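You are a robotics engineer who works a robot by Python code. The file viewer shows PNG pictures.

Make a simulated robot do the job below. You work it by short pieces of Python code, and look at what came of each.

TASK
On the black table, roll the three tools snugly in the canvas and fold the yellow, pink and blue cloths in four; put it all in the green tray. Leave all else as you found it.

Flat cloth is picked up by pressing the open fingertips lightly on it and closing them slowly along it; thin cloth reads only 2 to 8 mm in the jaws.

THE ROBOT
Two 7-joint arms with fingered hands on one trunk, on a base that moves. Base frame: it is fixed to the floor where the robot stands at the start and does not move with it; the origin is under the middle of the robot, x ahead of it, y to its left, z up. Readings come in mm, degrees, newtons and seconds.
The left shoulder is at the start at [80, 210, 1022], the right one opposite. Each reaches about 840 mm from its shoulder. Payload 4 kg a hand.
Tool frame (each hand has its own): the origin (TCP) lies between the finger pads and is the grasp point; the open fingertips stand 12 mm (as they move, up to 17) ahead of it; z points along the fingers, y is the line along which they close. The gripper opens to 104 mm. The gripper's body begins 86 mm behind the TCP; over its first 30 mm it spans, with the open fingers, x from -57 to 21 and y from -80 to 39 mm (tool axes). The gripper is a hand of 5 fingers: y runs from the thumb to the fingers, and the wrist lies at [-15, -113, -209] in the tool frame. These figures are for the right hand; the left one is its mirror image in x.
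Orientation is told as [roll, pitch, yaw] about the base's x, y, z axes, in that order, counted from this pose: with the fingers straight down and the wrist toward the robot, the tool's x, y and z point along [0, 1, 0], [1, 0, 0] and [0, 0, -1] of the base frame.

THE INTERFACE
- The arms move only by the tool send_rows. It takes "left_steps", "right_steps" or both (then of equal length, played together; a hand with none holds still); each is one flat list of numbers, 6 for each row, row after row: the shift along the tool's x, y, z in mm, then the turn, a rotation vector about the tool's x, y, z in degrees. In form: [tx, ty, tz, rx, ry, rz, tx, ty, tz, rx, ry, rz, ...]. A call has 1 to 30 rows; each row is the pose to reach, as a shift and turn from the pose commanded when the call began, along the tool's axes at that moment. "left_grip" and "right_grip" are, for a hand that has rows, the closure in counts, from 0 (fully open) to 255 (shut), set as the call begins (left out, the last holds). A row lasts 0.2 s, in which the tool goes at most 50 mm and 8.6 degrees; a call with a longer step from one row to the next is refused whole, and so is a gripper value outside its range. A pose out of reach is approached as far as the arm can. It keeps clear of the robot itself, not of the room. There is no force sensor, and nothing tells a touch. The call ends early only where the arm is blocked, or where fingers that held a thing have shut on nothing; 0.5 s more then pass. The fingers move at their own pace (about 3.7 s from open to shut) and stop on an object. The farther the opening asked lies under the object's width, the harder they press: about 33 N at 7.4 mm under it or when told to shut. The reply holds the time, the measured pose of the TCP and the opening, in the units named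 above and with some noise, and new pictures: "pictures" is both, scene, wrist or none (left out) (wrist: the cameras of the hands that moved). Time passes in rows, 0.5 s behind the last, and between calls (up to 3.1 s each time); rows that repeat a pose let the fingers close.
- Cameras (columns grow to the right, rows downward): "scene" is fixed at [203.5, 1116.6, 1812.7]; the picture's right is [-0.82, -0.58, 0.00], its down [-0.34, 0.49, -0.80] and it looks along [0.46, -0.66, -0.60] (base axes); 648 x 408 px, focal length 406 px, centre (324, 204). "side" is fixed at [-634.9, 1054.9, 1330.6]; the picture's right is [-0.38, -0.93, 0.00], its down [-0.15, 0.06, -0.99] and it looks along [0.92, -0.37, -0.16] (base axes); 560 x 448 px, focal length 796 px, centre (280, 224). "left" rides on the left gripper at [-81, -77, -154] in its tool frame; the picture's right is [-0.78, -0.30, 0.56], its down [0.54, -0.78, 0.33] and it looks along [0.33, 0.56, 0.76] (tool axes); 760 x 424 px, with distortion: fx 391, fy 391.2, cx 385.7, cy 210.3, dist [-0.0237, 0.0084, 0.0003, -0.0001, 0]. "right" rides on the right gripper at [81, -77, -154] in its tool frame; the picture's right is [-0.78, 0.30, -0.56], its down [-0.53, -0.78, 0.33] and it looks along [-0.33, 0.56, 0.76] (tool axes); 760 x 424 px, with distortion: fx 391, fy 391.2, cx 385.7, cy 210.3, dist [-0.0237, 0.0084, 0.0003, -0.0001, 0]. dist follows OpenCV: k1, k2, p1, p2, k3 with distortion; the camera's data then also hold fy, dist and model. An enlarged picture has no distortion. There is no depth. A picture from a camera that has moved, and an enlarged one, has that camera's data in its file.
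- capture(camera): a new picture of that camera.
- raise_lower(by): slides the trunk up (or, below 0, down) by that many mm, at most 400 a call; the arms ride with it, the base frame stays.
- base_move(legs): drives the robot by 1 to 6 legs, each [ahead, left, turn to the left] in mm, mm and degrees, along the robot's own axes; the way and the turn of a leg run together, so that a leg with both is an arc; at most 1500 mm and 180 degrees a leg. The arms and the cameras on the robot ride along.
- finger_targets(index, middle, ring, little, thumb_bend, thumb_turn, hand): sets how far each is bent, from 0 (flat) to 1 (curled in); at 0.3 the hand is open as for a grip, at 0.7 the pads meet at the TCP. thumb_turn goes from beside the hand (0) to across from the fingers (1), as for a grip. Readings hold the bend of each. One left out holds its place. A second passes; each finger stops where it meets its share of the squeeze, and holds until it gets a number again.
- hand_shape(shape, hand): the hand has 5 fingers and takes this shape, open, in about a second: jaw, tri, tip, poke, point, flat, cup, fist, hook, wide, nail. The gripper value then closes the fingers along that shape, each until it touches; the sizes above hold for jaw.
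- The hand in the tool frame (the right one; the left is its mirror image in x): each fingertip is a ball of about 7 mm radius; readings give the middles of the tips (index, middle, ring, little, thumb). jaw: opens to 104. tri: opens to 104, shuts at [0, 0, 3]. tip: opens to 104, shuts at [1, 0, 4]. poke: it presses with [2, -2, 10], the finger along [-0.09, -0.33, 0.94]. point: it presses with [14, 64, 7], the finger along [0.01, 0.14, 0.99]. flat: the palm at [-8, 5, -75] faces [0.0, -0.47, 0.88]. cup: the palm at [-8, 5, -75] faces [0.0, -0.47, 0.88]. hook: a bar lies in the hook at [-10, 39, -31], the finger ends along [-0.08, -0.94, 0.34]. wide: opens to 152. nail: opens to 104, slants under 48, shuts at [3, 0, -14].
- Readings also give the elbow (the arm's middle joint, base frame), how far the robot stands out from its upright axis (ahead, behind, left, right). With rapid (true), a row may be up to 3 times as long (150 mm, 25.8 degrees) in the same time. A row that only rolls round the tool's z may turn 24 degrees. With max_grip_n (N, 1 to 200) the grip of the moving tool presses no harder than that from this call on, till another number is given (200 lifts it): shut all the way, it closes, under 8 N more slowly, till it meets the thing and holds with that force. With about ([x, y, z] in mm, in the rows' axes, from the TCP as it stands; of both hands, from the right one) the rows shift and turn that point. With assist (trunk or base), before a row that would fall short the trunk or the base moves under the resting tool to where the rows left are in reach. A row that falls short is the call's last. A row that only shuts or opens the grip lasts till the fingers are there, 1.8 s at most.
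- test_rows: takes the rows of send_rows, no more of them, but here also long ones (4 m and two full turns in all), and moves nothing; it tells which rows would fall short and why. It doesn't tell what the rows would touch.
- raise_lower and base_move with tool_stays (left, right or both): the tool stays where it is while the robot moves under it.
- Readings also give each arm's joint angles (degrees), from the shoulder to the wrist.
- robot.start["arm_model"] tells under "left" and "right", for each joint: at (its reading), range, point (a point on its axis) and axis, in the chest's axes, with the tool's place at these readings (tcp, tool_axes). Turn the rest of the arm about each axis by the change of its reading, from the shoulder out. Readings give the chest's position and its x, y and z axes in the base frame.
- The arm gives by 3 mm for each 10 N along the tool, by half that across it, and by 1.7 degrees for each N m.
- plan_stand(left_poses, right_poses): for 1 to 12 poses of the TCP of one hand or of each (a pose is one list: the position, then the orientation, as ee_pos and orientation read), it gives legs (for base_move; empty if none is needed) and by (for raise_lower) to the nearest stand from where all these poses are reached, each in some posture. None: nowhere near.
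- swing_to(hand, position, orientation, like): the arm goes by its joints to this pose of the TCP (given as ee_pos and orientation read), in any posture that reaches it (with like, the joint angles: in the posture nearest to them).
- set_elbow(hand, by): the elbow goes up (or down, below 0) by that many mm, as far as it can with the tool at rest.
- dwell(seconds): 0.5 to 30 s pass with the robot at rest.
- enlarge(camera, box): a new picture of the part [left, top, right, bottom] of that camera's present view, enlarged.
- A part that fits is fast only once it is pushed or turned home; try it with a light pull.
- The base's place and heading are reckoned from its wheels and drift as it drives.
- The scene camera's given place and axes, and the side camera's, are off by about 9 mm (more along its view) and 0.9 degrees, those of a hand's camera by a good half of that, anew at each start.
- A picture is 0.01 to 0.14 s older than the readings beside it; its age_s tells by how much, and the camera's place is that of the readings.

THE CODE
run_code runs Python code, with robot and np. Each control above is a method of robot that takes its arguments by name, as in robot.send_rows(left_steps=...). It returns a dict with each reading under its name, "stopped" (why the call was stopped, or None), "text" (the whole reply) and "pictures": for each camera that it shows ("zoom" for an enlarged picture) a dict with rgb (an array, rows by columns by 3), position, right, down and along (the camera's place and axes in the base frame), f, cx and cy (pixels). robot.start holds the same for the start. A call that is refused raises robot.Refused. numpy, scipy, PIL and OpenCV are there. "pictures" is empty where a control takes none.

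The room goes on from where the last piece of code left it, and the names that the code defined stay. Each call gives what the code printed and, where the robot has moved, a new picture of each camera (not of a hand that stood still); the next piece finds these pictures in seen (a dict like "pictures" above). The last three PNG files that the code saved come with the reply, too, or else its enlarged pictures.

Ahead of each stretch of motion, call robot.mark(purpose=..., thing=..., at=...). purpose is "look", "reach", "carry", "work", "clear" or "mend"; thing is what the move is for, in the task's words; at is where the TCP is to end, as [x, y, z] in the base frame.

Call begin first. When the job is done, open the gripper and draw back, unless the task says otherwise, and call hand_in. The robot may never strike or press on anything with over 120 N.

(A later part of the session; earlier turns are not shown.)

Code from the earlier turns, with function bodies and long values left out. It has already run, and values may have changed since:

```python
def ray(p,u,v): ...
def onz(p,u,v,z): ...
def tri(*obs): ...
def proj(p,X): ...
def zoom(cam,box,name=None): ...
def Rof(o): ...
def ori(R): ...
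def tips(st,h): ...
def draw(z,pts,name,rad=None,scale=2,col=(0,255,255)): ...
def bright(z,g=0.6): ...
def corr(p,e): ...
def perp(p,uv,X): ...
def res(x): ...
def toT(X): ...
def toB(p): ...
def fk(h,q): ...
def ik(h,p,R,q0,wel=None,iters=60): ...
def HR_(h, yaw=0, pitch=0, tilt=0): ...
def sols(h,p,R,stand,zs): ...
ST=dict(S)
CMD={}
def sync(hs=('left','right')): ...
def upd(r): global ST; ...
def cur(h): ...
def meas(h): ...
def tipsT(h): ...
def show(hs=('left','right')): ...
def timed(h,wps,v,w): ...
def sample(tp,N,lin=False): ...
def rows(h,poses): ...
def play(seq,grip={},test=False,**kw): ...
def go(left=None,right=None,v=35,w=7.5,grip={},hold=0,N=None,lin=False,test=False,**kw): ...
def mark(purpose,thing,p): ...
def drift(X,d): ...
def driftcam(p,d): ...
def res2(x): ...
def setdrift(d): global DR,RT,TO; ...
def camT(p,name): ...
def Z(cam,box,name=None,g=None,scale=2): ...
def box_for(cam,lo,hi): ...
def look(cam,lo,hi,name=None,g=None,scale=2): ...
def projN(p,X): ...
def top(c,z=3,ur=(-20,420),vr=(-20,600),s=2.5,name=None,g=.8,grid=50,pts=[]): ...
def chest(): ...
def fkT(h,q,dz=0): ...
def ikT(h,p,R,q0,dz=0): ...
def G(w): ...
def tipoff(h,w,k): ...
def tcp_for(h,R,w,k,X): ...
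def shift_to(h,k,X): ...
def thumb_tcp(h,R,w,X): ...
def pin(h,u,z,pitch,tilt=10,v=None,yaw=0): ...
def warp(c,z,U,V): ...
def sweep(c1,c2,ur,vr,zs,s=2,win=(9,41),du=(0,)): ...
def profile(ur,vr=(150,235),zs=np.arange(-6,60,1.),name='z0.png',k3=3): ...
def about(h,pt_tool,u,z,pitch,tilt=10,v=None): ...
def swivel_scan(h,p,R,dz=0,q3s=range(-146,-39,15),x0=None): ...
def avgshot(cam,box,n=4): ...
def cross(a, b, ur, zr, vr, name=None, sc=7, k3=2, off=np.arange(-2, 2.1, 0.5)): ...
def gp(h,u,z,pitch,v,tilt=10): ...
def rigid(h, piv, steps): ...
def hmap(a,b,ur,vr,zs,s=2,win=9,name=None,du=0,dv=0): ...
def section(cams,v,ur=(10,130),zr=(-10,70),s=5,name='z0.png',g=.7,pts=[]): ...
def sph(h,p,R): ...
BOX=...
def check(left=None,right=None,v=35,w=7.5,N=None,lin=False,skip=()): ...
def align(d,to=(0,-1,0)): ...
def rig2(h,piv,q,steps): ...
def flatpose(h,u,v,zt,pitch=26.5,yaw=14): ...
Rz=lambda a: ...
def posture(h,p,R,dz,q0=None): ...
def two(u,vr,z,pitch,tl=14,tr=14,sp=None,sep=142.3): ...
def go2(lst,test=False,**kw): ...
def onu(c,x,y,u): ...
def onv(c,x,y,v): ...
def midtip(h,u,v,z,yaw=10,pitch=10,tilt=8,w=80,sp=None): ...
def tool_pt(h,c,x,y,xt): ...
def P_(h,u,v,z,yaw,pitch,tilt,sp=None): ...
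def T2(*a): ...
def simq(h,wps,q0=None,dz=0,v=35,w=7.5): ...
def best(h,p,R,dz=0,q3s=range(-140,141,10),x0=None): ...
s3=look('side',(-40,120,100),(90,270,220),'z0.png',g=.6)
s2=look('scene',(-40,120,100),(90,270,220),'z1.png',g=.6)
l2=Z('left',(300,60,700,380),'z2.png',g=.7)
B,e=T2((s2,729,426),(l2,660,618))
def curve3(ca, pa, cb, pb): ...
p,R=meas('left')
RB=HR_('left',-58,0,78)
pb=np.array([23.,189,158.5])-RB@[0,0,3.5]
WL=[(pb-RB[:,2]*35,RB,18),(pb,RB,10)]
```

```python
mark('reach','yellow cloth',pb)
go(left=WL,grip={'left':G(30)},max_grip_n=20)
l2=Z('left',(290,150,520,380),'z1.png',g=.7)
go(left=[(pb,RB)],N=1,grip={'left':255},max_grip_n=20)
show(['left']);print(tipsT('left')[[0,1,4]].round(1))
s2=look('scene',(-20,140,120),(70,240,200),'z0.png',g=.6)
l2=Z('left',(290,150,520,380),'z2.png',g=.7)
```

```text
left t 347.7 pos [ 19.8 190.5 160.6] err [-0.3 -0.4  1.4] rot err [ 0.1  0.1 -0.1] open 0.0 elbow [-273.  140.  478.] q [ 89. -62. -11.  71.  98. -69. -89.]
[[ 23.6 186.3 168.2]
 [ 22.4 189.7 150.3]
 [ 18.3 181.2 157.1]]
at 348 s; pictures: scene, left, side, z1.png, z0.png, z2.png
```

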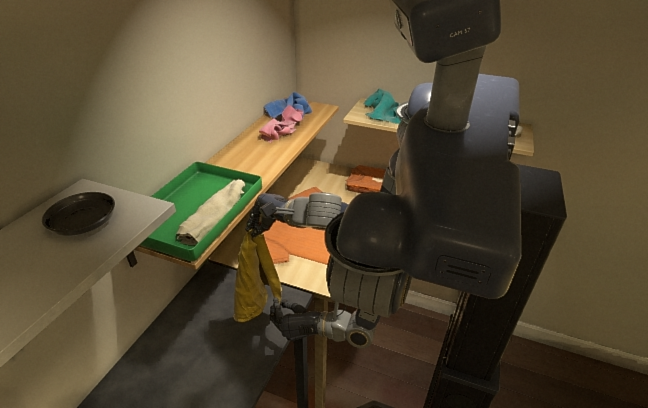

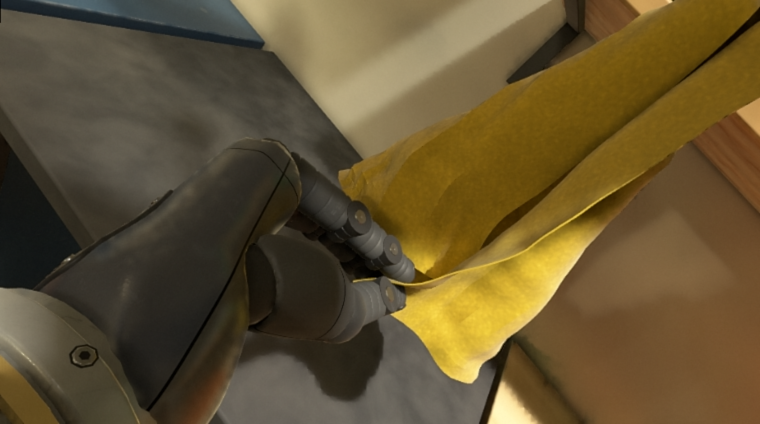

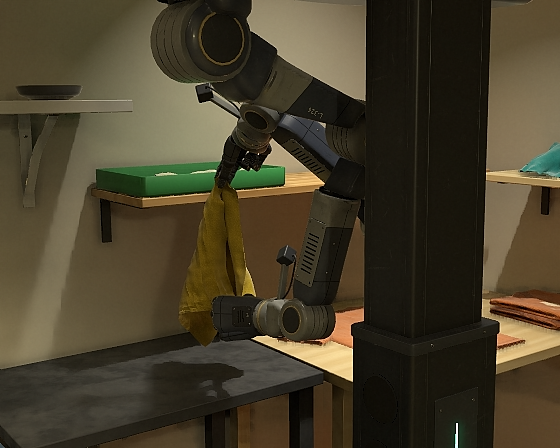

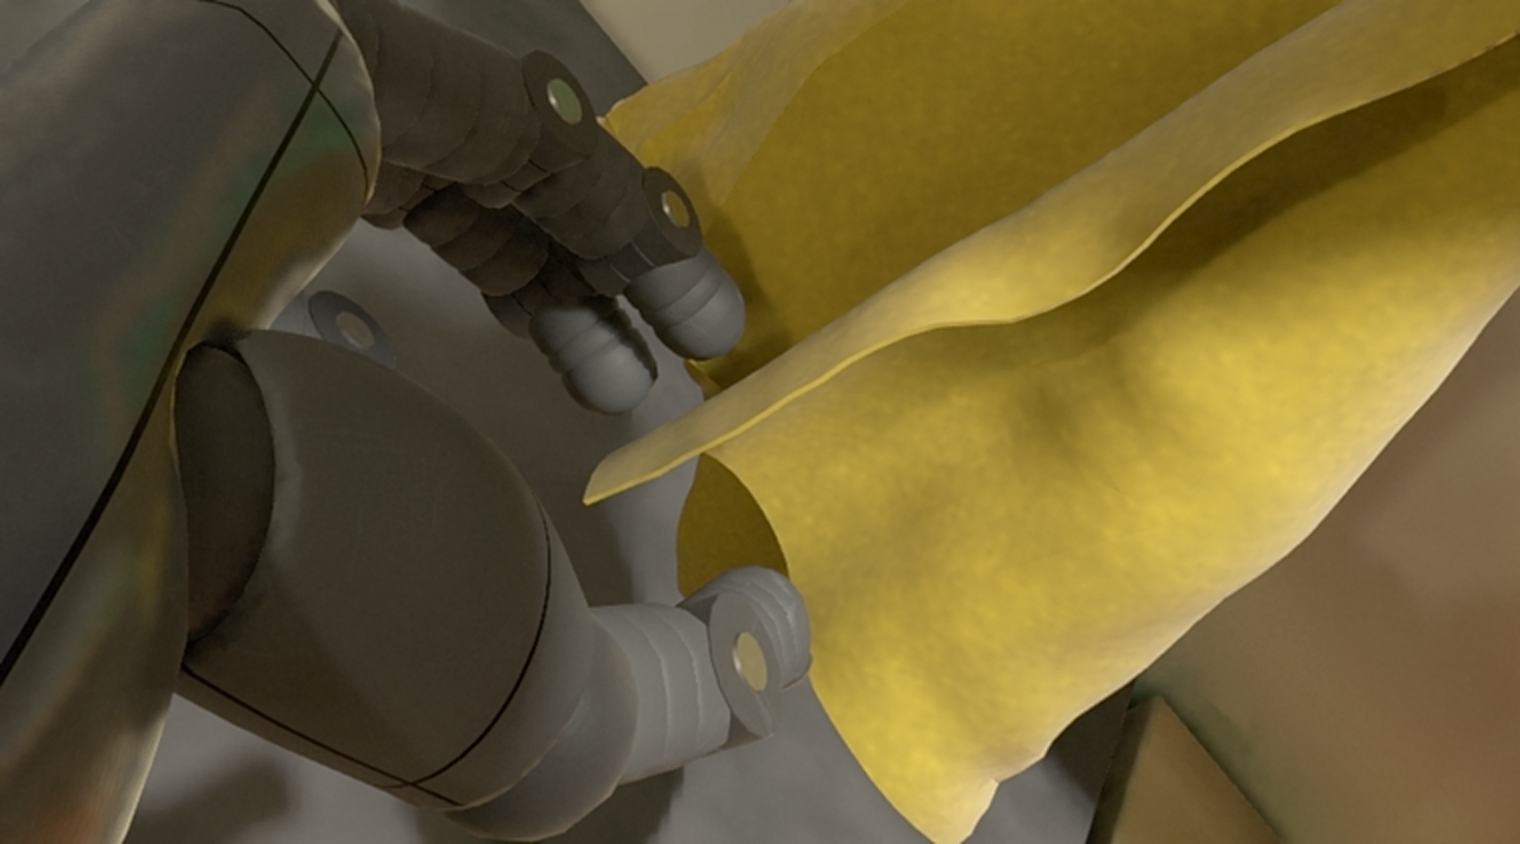

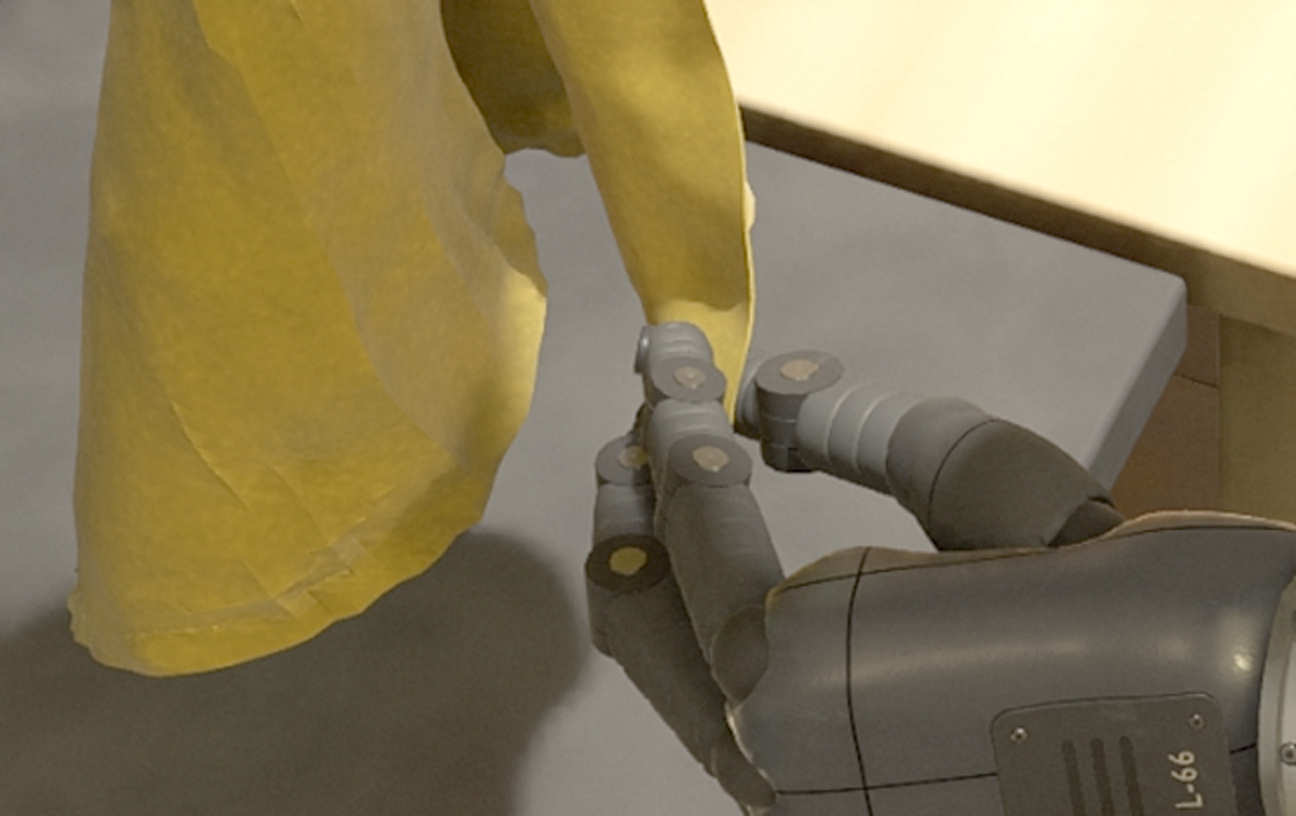

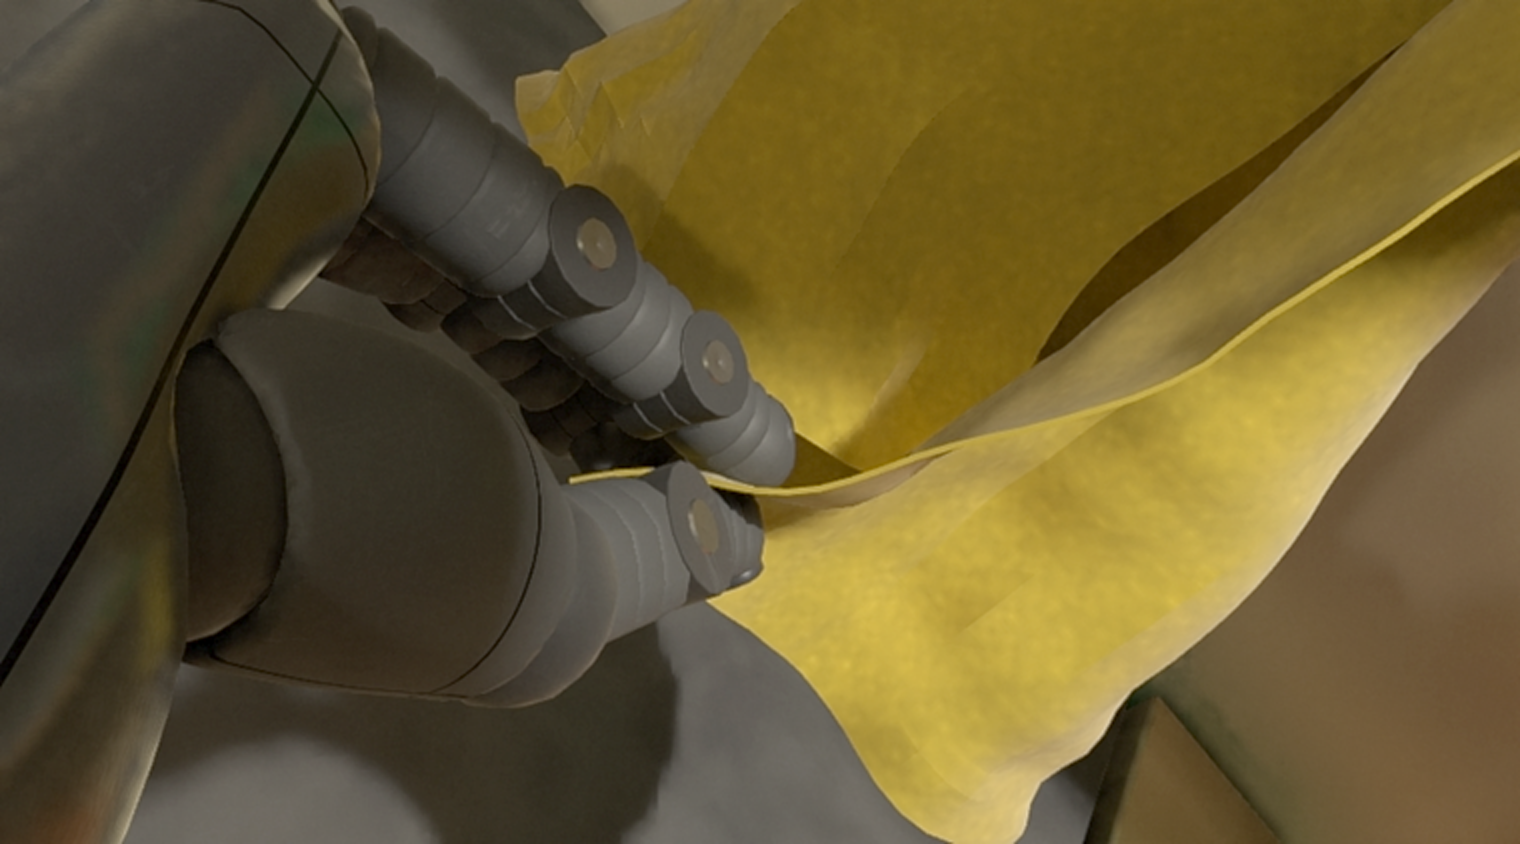

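```python
WL=[P_('left',10,235,190,-40,3,65),P_('left',-2,290,240,-15,6,42),P_('left',-18,316,272,0,8,22)]
WR=[P_('right',60,150,350,-42,19,27),P_('right',22,112,305,-36,20,23),P_('right',-18,92,272,-30,20,20)]
def both(WL,WR,N):
    # same number of waypoints, reached at the same times
    out={}
    for h,w in(('left',WL),('right',WR)):
        T,P,Rs=timed(h,w,35,7.5);out[h]=(T,P,Rs)
    T=np.r_[0,np.cumsum(np.maximum(np.diff(out['left'][0]),np.diff(out['right'][0])))]
    N=N or int(np.ceil(T[-1]))
    return {h:sample((T,out[h][1],out[h][2]),N) for h in out}
def report(seq):
    d=[np.linalg.norm(a[0]-b[0]) for a,b in zip(seq['left'],seq['right'])];res={}
    for i,(a,b) in enumerate(zip(seq['left'],seq['right'])):
        S={'left':sph('left',*a),'right':sph('right',*b)}
        D=np.linalg.norm(S['left'][0][:,None]-S['right'][0][None],axis=2)-S['left'][1][:,None]-S['right'][1][None]
        if D.min()<res.get('hands',(99,))[0]: res['hands']=(round(D.min()),i,tuple(int(x) for x in np.unravel_index(D.argmin(),D.shape)))
        for h in S:
            for k,(lo,hi) in BOX.items():
                dd=np.linalg.norm(np.maximum(np.maximum(np.array(lo)-S[h][0],S[h][0]-np.array(hi)),0),axis=1)-S[h][1]
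                if k=='table': dd=dd[:-2]
                if dd.min()<res.get(h[0]+k,(45,))[0]: res[h[0]+k]=(round(dd.min()),i,int(dd.argmin()))
    print('rows',len(d),'span',round(min(d)),round(max(d)),res)
seq=both(WL,WR,14);report(seq);play(seq,test=True)
```

```text
rows 14 span 179 224 {'hands': (68, 10, (0, 0))}
every row is in reach
left fingertips at the last pose, as now bent (base frame): [[628.0, 700.0, 1073.0], [627.0, 716.0, 1065.0], [604.0, 753.0, 1124.0], [601.0, 765.0, 1123.0], [620.0, 708.0, 1067.0]]
right fingertips at the last pose, as now bent (base frame): [[686.0, 501.0, 1073.0], [684.0, 483.0, 1068.0], [648.0, 454.0, 1121.0], [642.0, 442.0, 1121.0], [672.0, 496.0, 1065.0]]
at 350 s; pictures: scene, side
```

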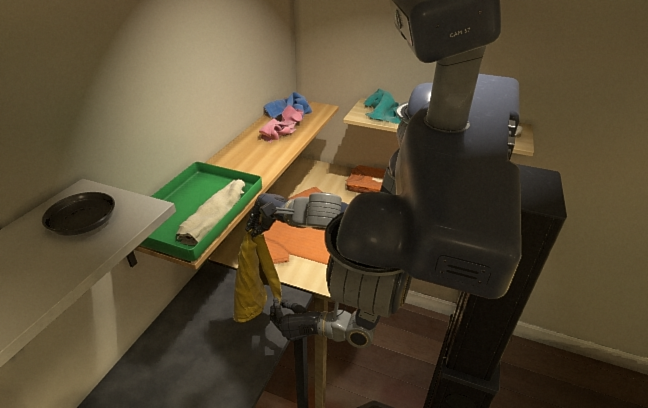

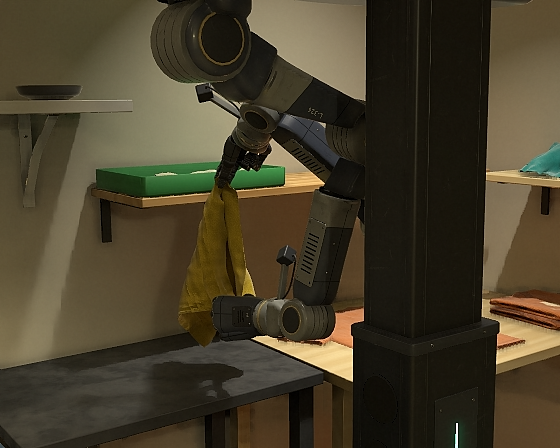

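```python
WL[-1]=P_('left',-18,312,272,0,8,22);WR[-1]=P_('right',-18,94,272,-30,20,20)
seq=both(WL,WR,14)
mark('work','yellow cloth',WR[-1][0])
play(seq)
show()
s2=look('scene',(-60,60,0),(40,340,290),'z0.png',g=.6)
s3=look('side',(-60,60,0),(40,340,290),'z1.png',g=.6)
```

```text
left t 353.1 pos [-20.  309.4 273.5] err [-2.  -2.6  1.5] rot err [-0.1 -0.1 -0. ] open 0.0 elbow [-345.  168.  448.] q [ 74. -56. -37. 135.  19. -74. -53.]
right t 353.1 pos [-17.5  94.8 273.3] err [0.5 0.8 1.3] rot err [ 0.3 -0.2  0.1] open 0.0 elbow [-446.  -75.  374.] q [-17. -37. -27. 128. -67. -58.  86.]
at 354 s; pictures: scene, right, left, side, z0.png, z1.png
```

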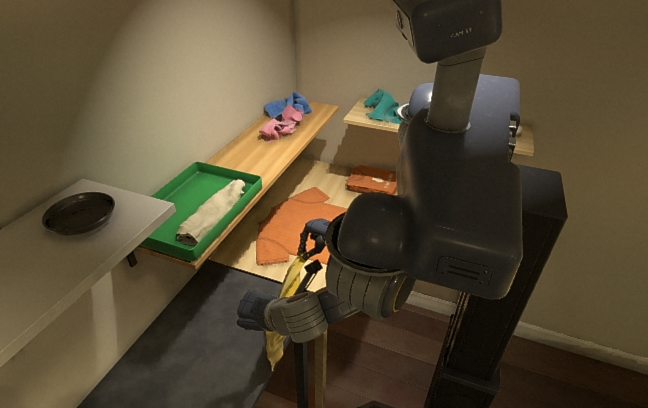

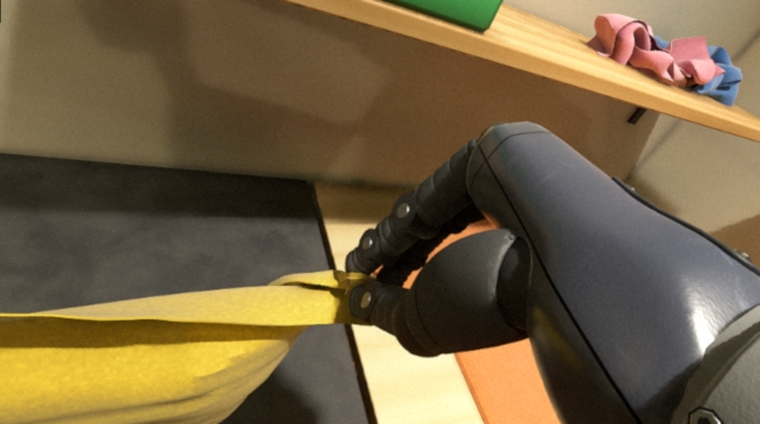

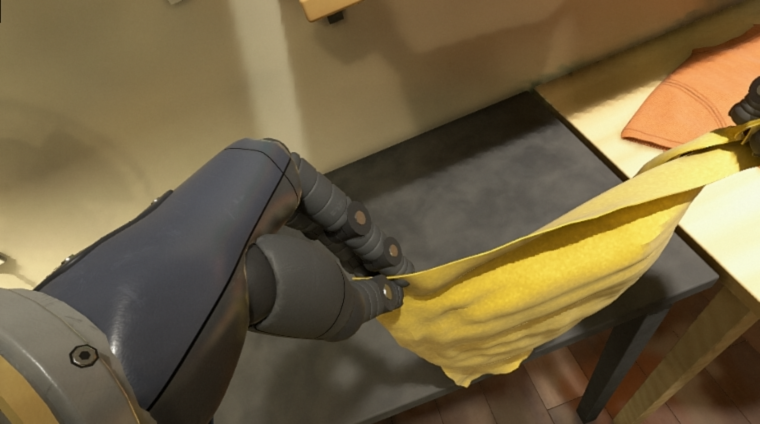

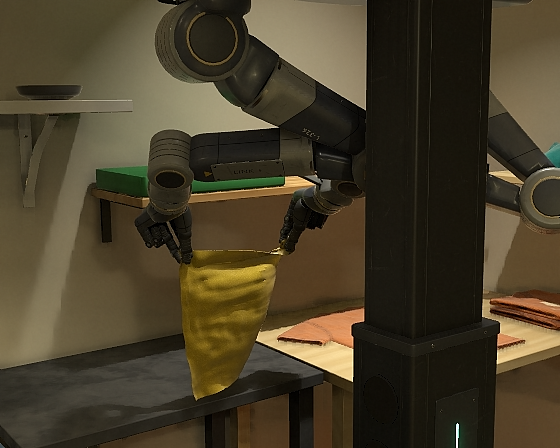

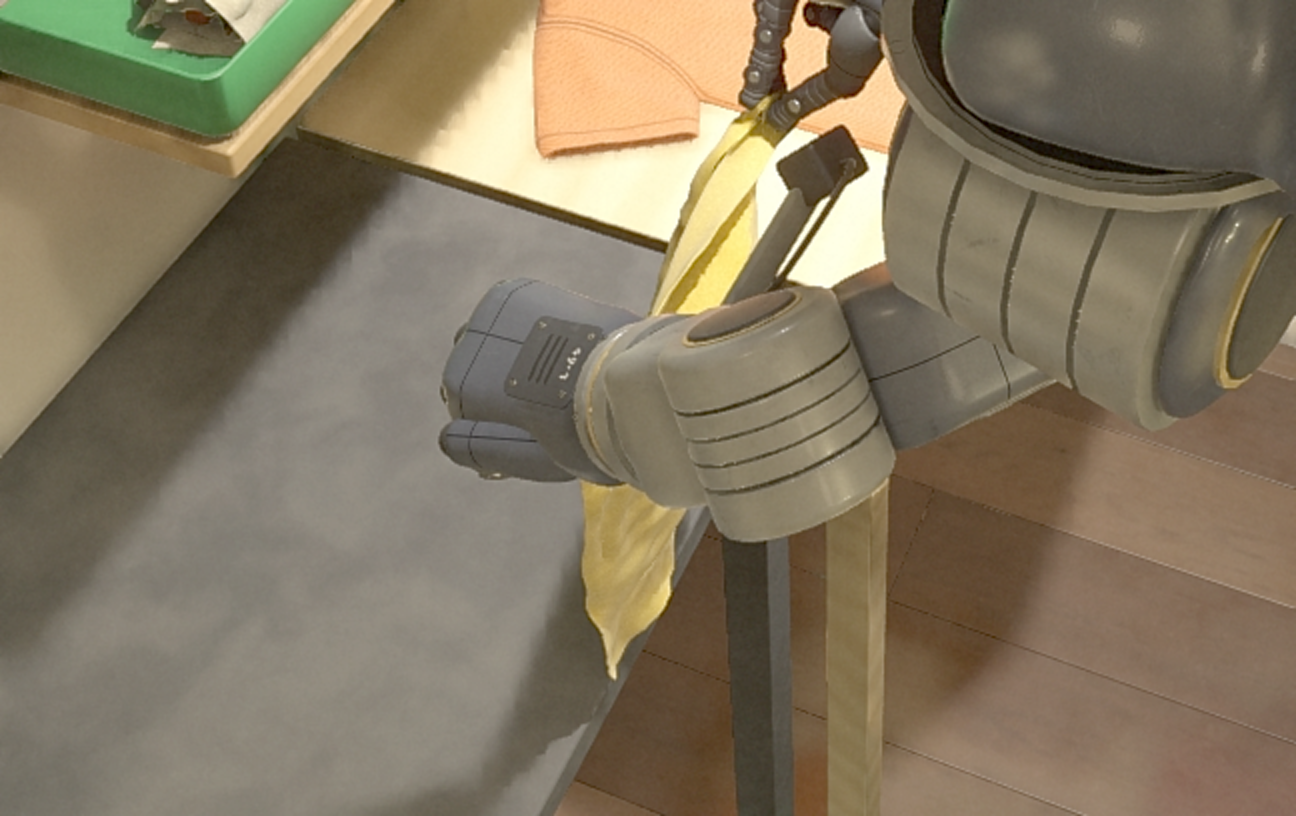

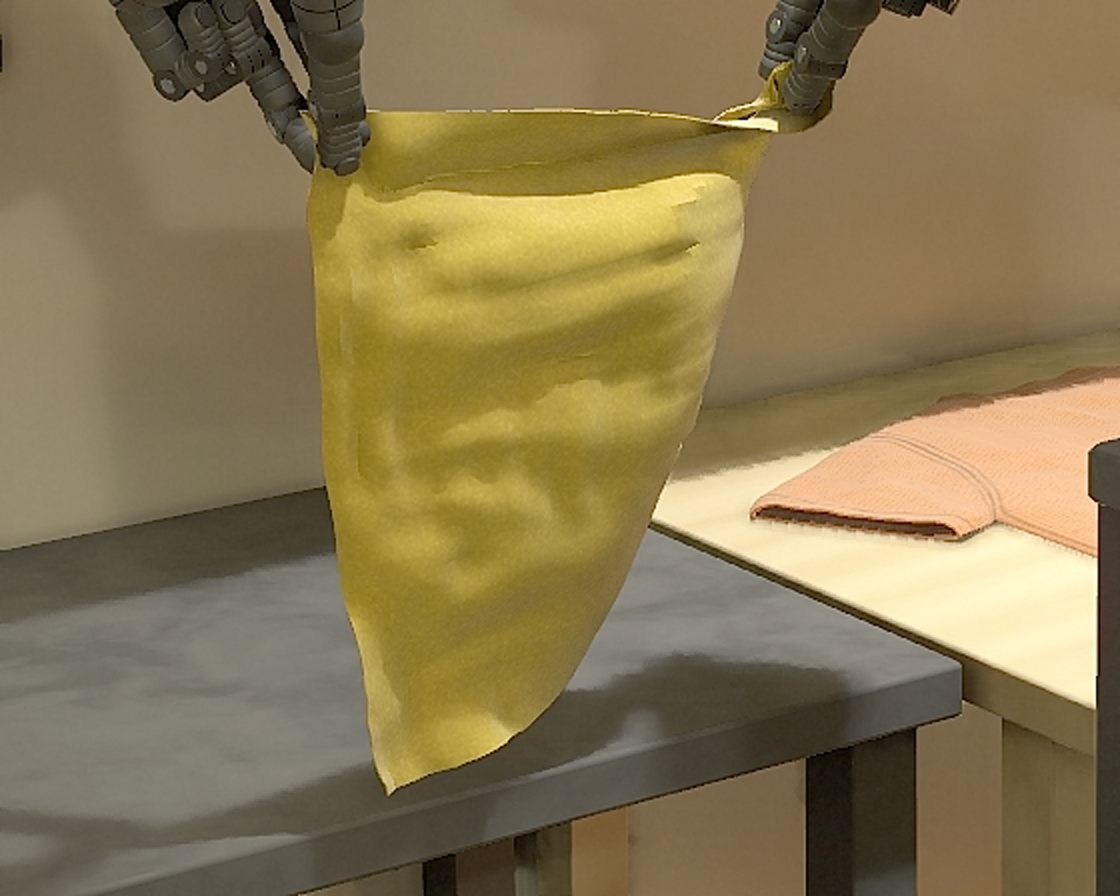

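```python
s3=look('side',(-60,60,0),(40,340,290),'z1.png',g=.6)
r2=Z('right',(0,200,450,424),'z0.png',g=.7)
l2=Z('left',(380,80,760,400),'z2.png',g=.7)
print(onu(s3,390/2,795/2,-10).round(0),onu(s3,305/2,110/2,-18).round(0))
```

```text
[-10. 286.  10.] [-18. 320. 282.]
at 354 s; pictures: z1.png, z0.png, z2.png
```

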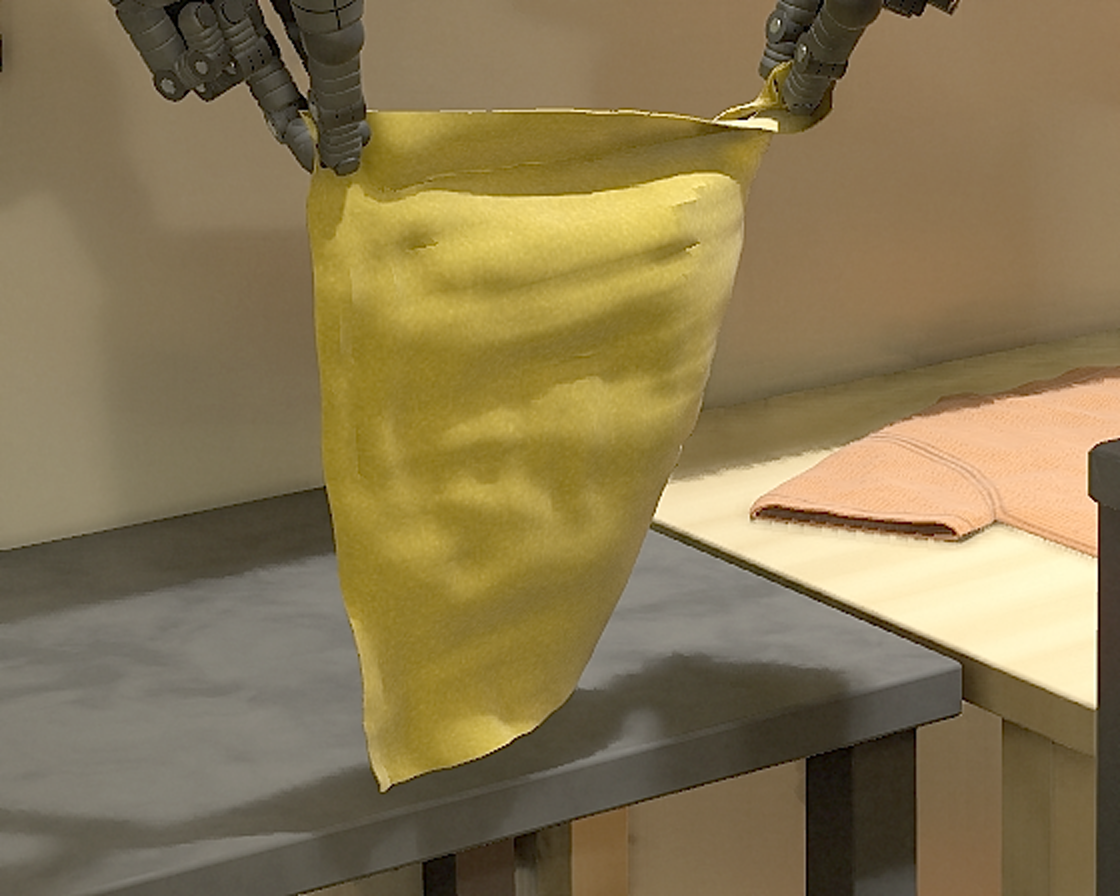

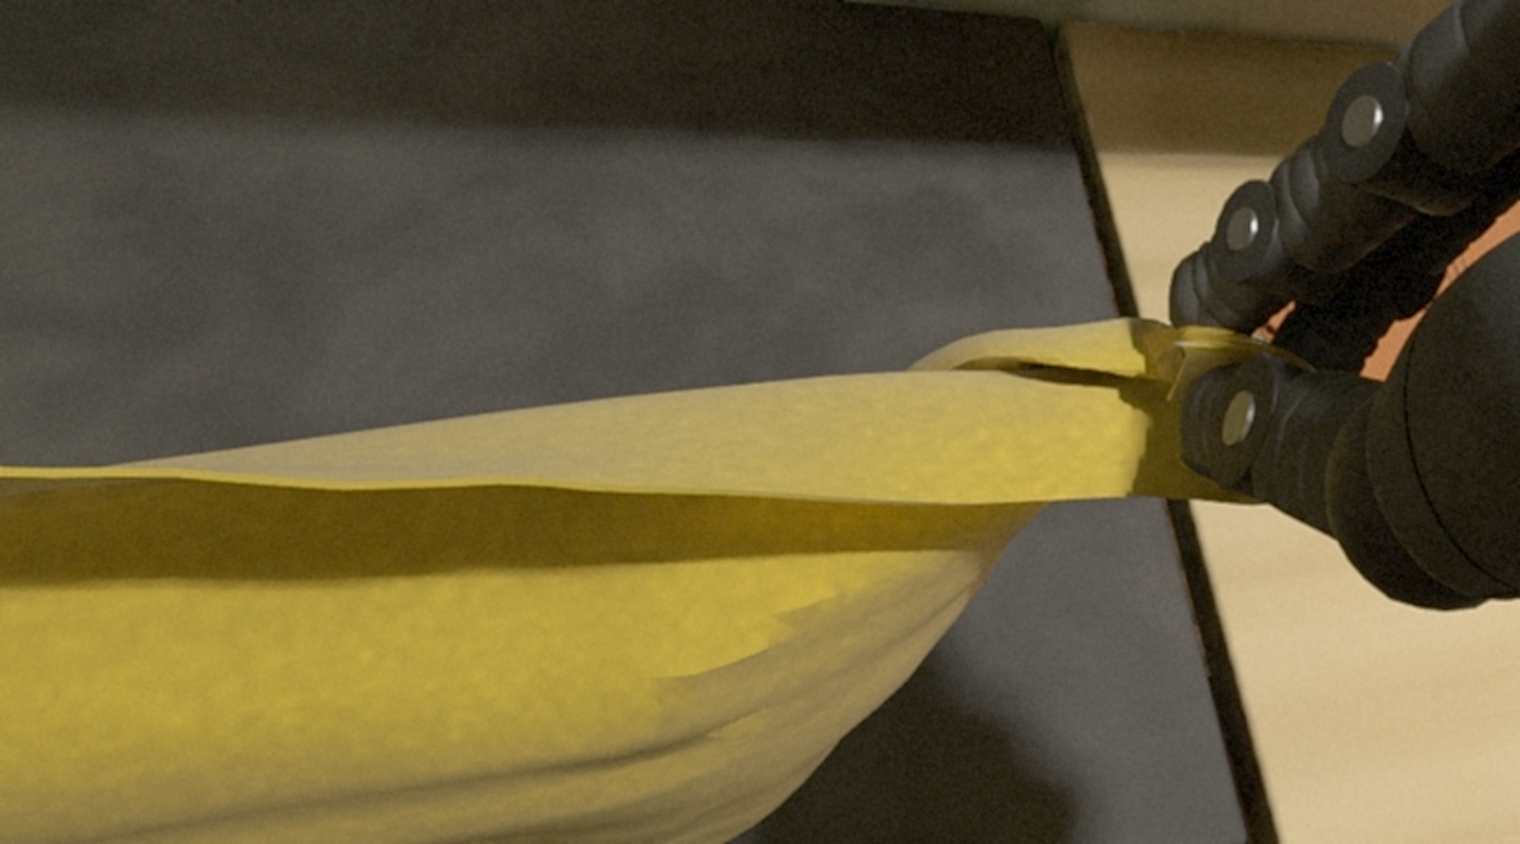

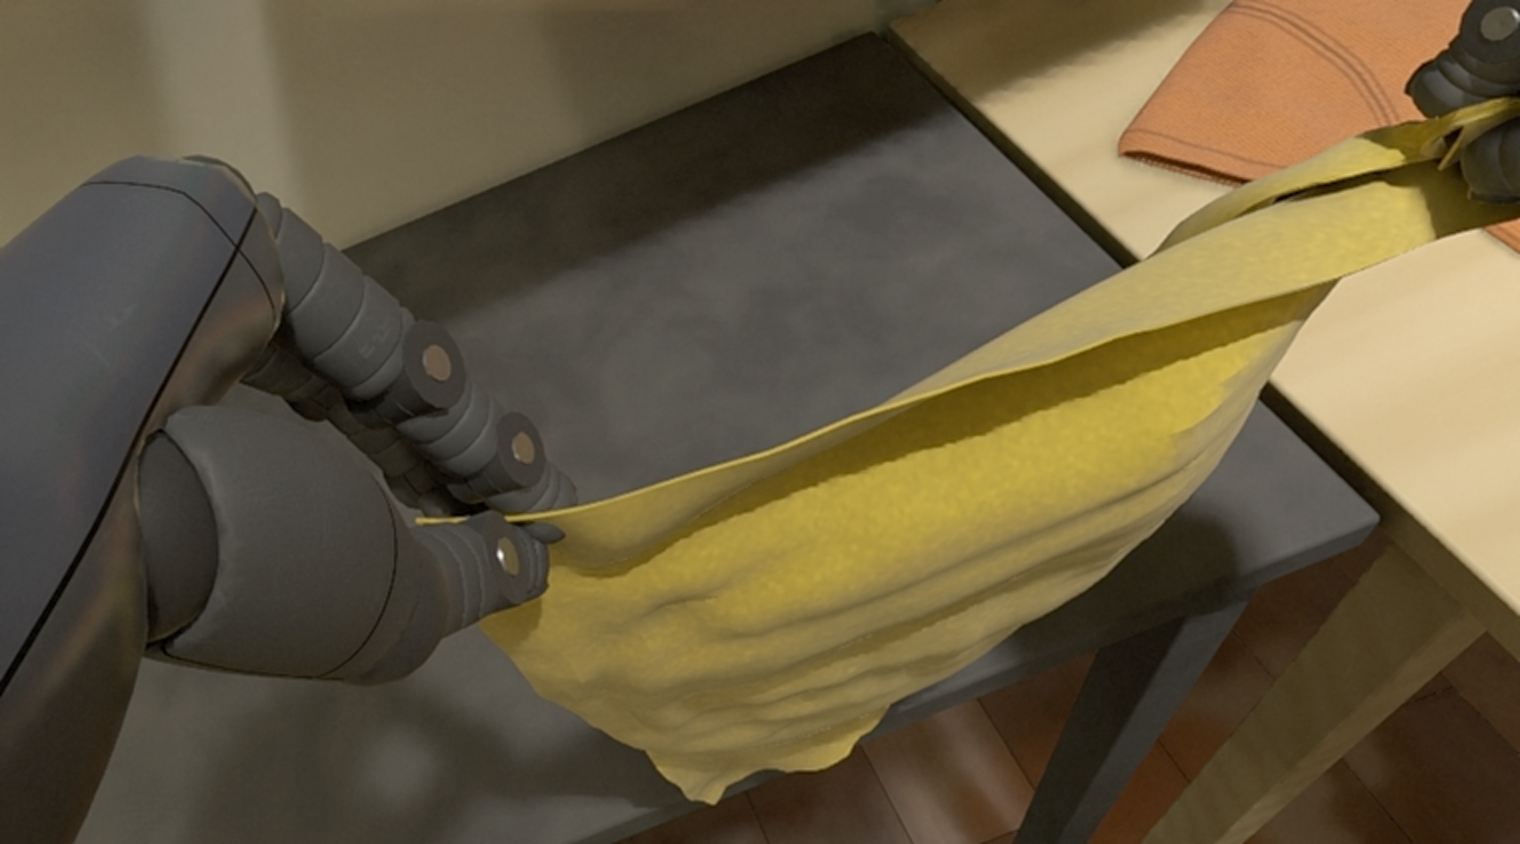

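```python
mark('mend','yellow cloth',(72,215,385))
saved=dict(CMD)
r=upd(robot.set_elbow(hand='left',by=-150));print(r['text'][:200])
show()
```

```text
t: 354.9
left_ee_pos: [627.1, 702.9, 1073.4]
left_orientation: [-22.1, -8.1, 13.6]
left_opening: 0.0
left_shape: tri
left_bend: [0.72, 0.71, 1.0, 1.0, 0.7, 1.0]
left_fingertips: [[-7.3, -2.2, 3.1], [9
left t 354.9 pos [-19.6 309.9 273.4] err [-1.6 -2.1  1.4] rot err [-0.1 -0.1 -0. ] open 0.0 elbow [-345.  168.  448.] q [ 74. -56. -37. 135.  19. -74. -53.]
right t 354.9 pos [-17.2  95.1 273.4] err [0.8 1.1 1.4] rot err [ 0.3 -0.2  0.1] open 0.0 elbow [-446.  -75.  374.] q [-17. -37. -27. 128. -67. -58.  86.]
at 355 s; pictures: scene, side
```

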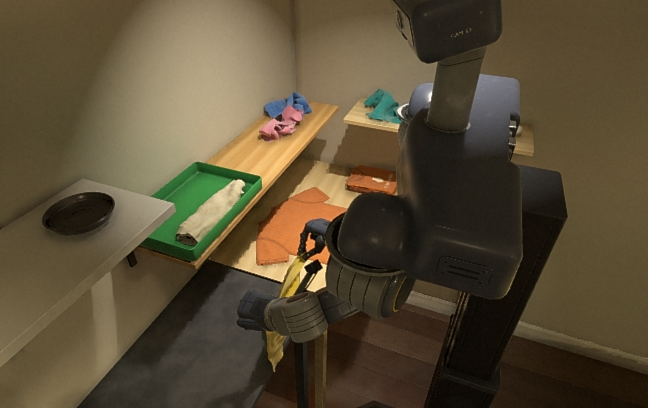

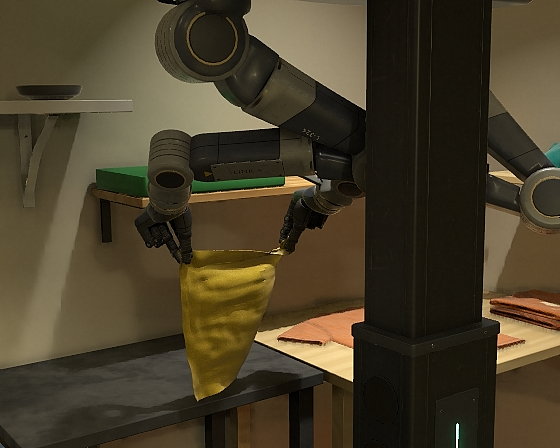

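```python
print(r['text'][-700:])
WL=[P_('left',25,285,325,3,10,25),P_('left',60,240,370,8,12,28),P_('left',72,222,392,10,12,28)]
WR=[P_('right',15,105,255,-22,18,24),P_('right',30,85,235,-15,14,35),P_('right',25,30,215,-12,10,50)]
seq=both(WL,WR,11);report(seq);play(seq,test=True)
```

```text
ft hand out of reach, approached as far as the arm can: row 1
right_ee_pos: [679.9, 494.7, 1073.4]
right_orientation: [20.4, -20.0, -16.4]
right_opening: 0.0
right_shape: tri
right_bend: [0.7, 0.71, 1.0, 1.0, 0.7, 1.0]
right_fingertips: [[10.2, 1.9, 4.4], [-8.7, 3.9, 4.8], [-25.3, -3.4, -65.0], [-36.9, -5.7, -70.5], [-0.1, -12.1, 3.4]]
right_joint angles: [-17.2, -37.2, -26.9, 128.3, -67.0, -58.5, 85.6]
right_elbow: [303.0, 228.0, 1174.0]
trunk travel left (down, up): [-778.0, 62.0]
robot x, y, heading: [334.8, 522.6, 13.9]
stands out: [370.0, 270.0, 290.0, 350.0]
chest position: [337.1, 521.4, 1402.1]
chest axes: [[0.9698, 0.2441, -0.0005], [-0.2441, 0.9698, 0.0005], [0.0006, -0.0004, 1.0]]
rows 11 span 193 265 {'hands': (74, 0, (0, 0))}
every row is in reach
left fingertips at the last pose, as now bent (base frame): [[735.0, 630.0, 1194.0], [740.0, 645.0, 1185.0], [719.0, 691.0, 1238.0], [718.0, 703.0, 1235.0], [730.0, 640.0, 1188.0]]
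right fingertips at the last pose, as now bent (base frame): [[739.0, 451.0, 1021.0], [744.0, 440.0, 1007.0], [732.0, 375.0, 1038.0], [731.0, 364.0, 1032.0], [727.0, 444.0, 1011.0]]
at 356 s; pictures: scene, side
```

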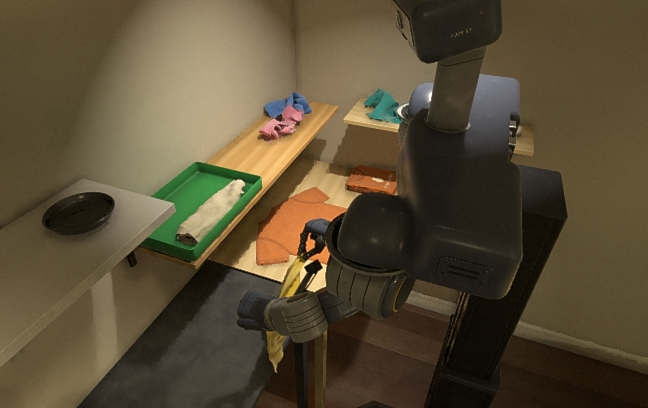

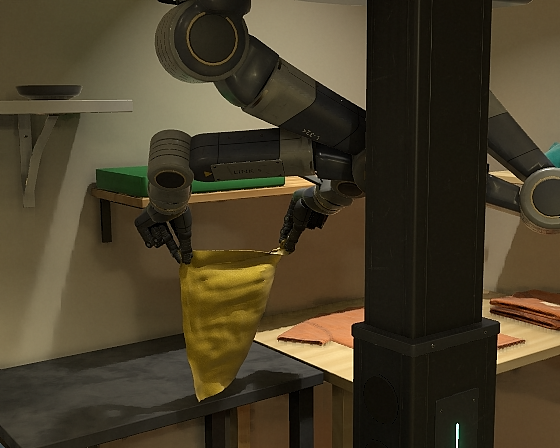

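```python
play(seq,grip={'right':G(40)},max_grip_n=20)
show()
```

```text
left t 359.4 pos [ 71.8 221.2 392.9] err [-0.2 -0.8  0.9] rot err [0.1 0.2 0.2] open 0.0 elbow [-260.  181.  412.] q [ 96. -51. -91. 128.  -5. -92. -28.]
right t 359.4 pos [ 27.   29.6 215.5] err [ 2.  -0.4  0.5] rot err [-0.1  0.   0.1] open 42.0 elbow [-371. -245.  453.] q [-68. -57.  36. 107.  21.   6.  68.]
at 359 s; pictures: scene, right, left, side
```

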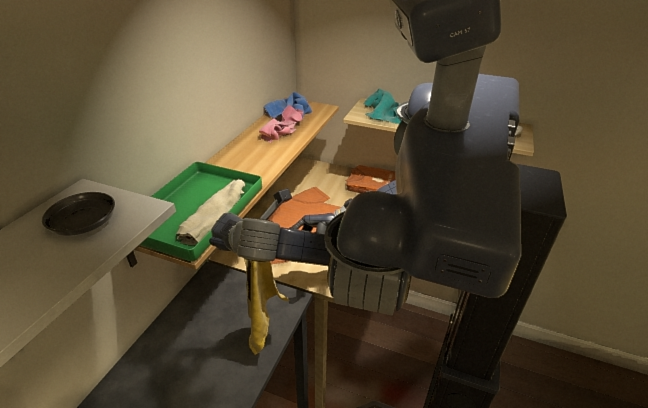

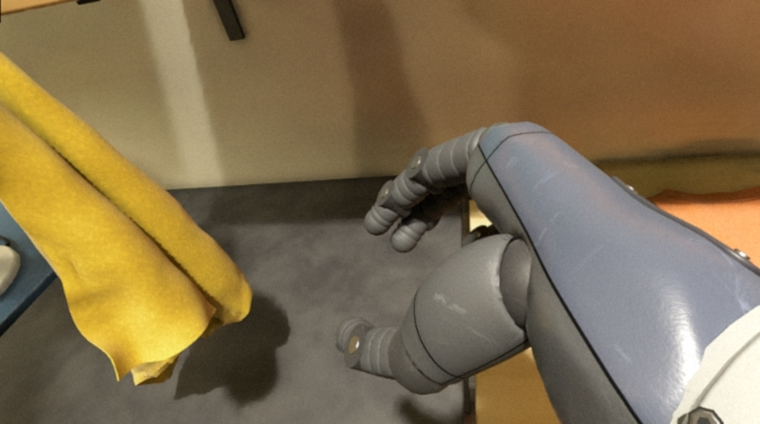

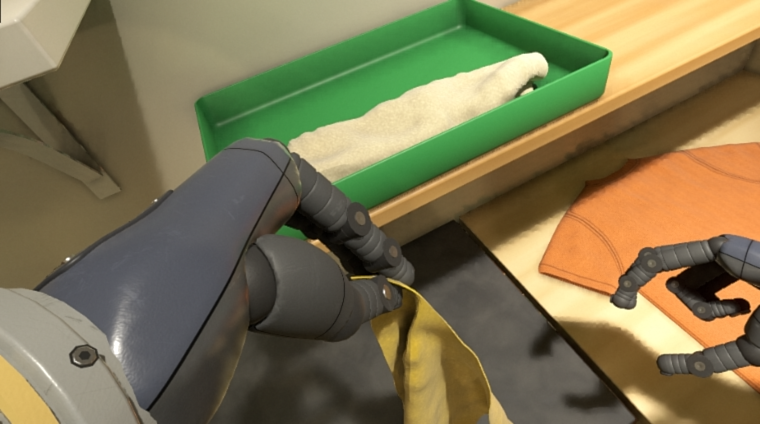

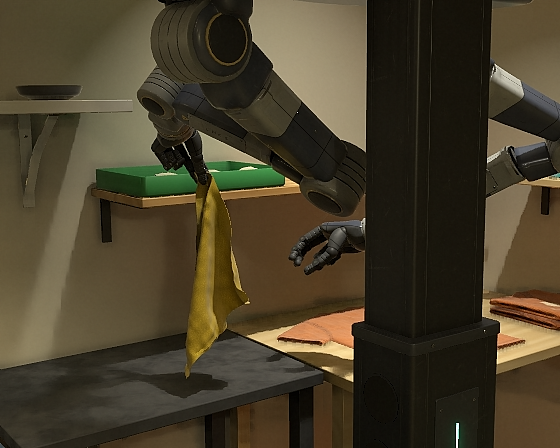

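```python
s2=look('scene',(-10,110,10),(160,320,400),'z0.png',g=.65)
s3=look('side',(-10,110,10),(160,320,400),'z1.png',g=.65)
r2=camT(robot.capture(camera='right')['pictures']['right'],'right');draw(bright(r2,.7),[],'z2.png')
```

```text
at 362 s; pictures: z0.png, z1.png, z2.png
```

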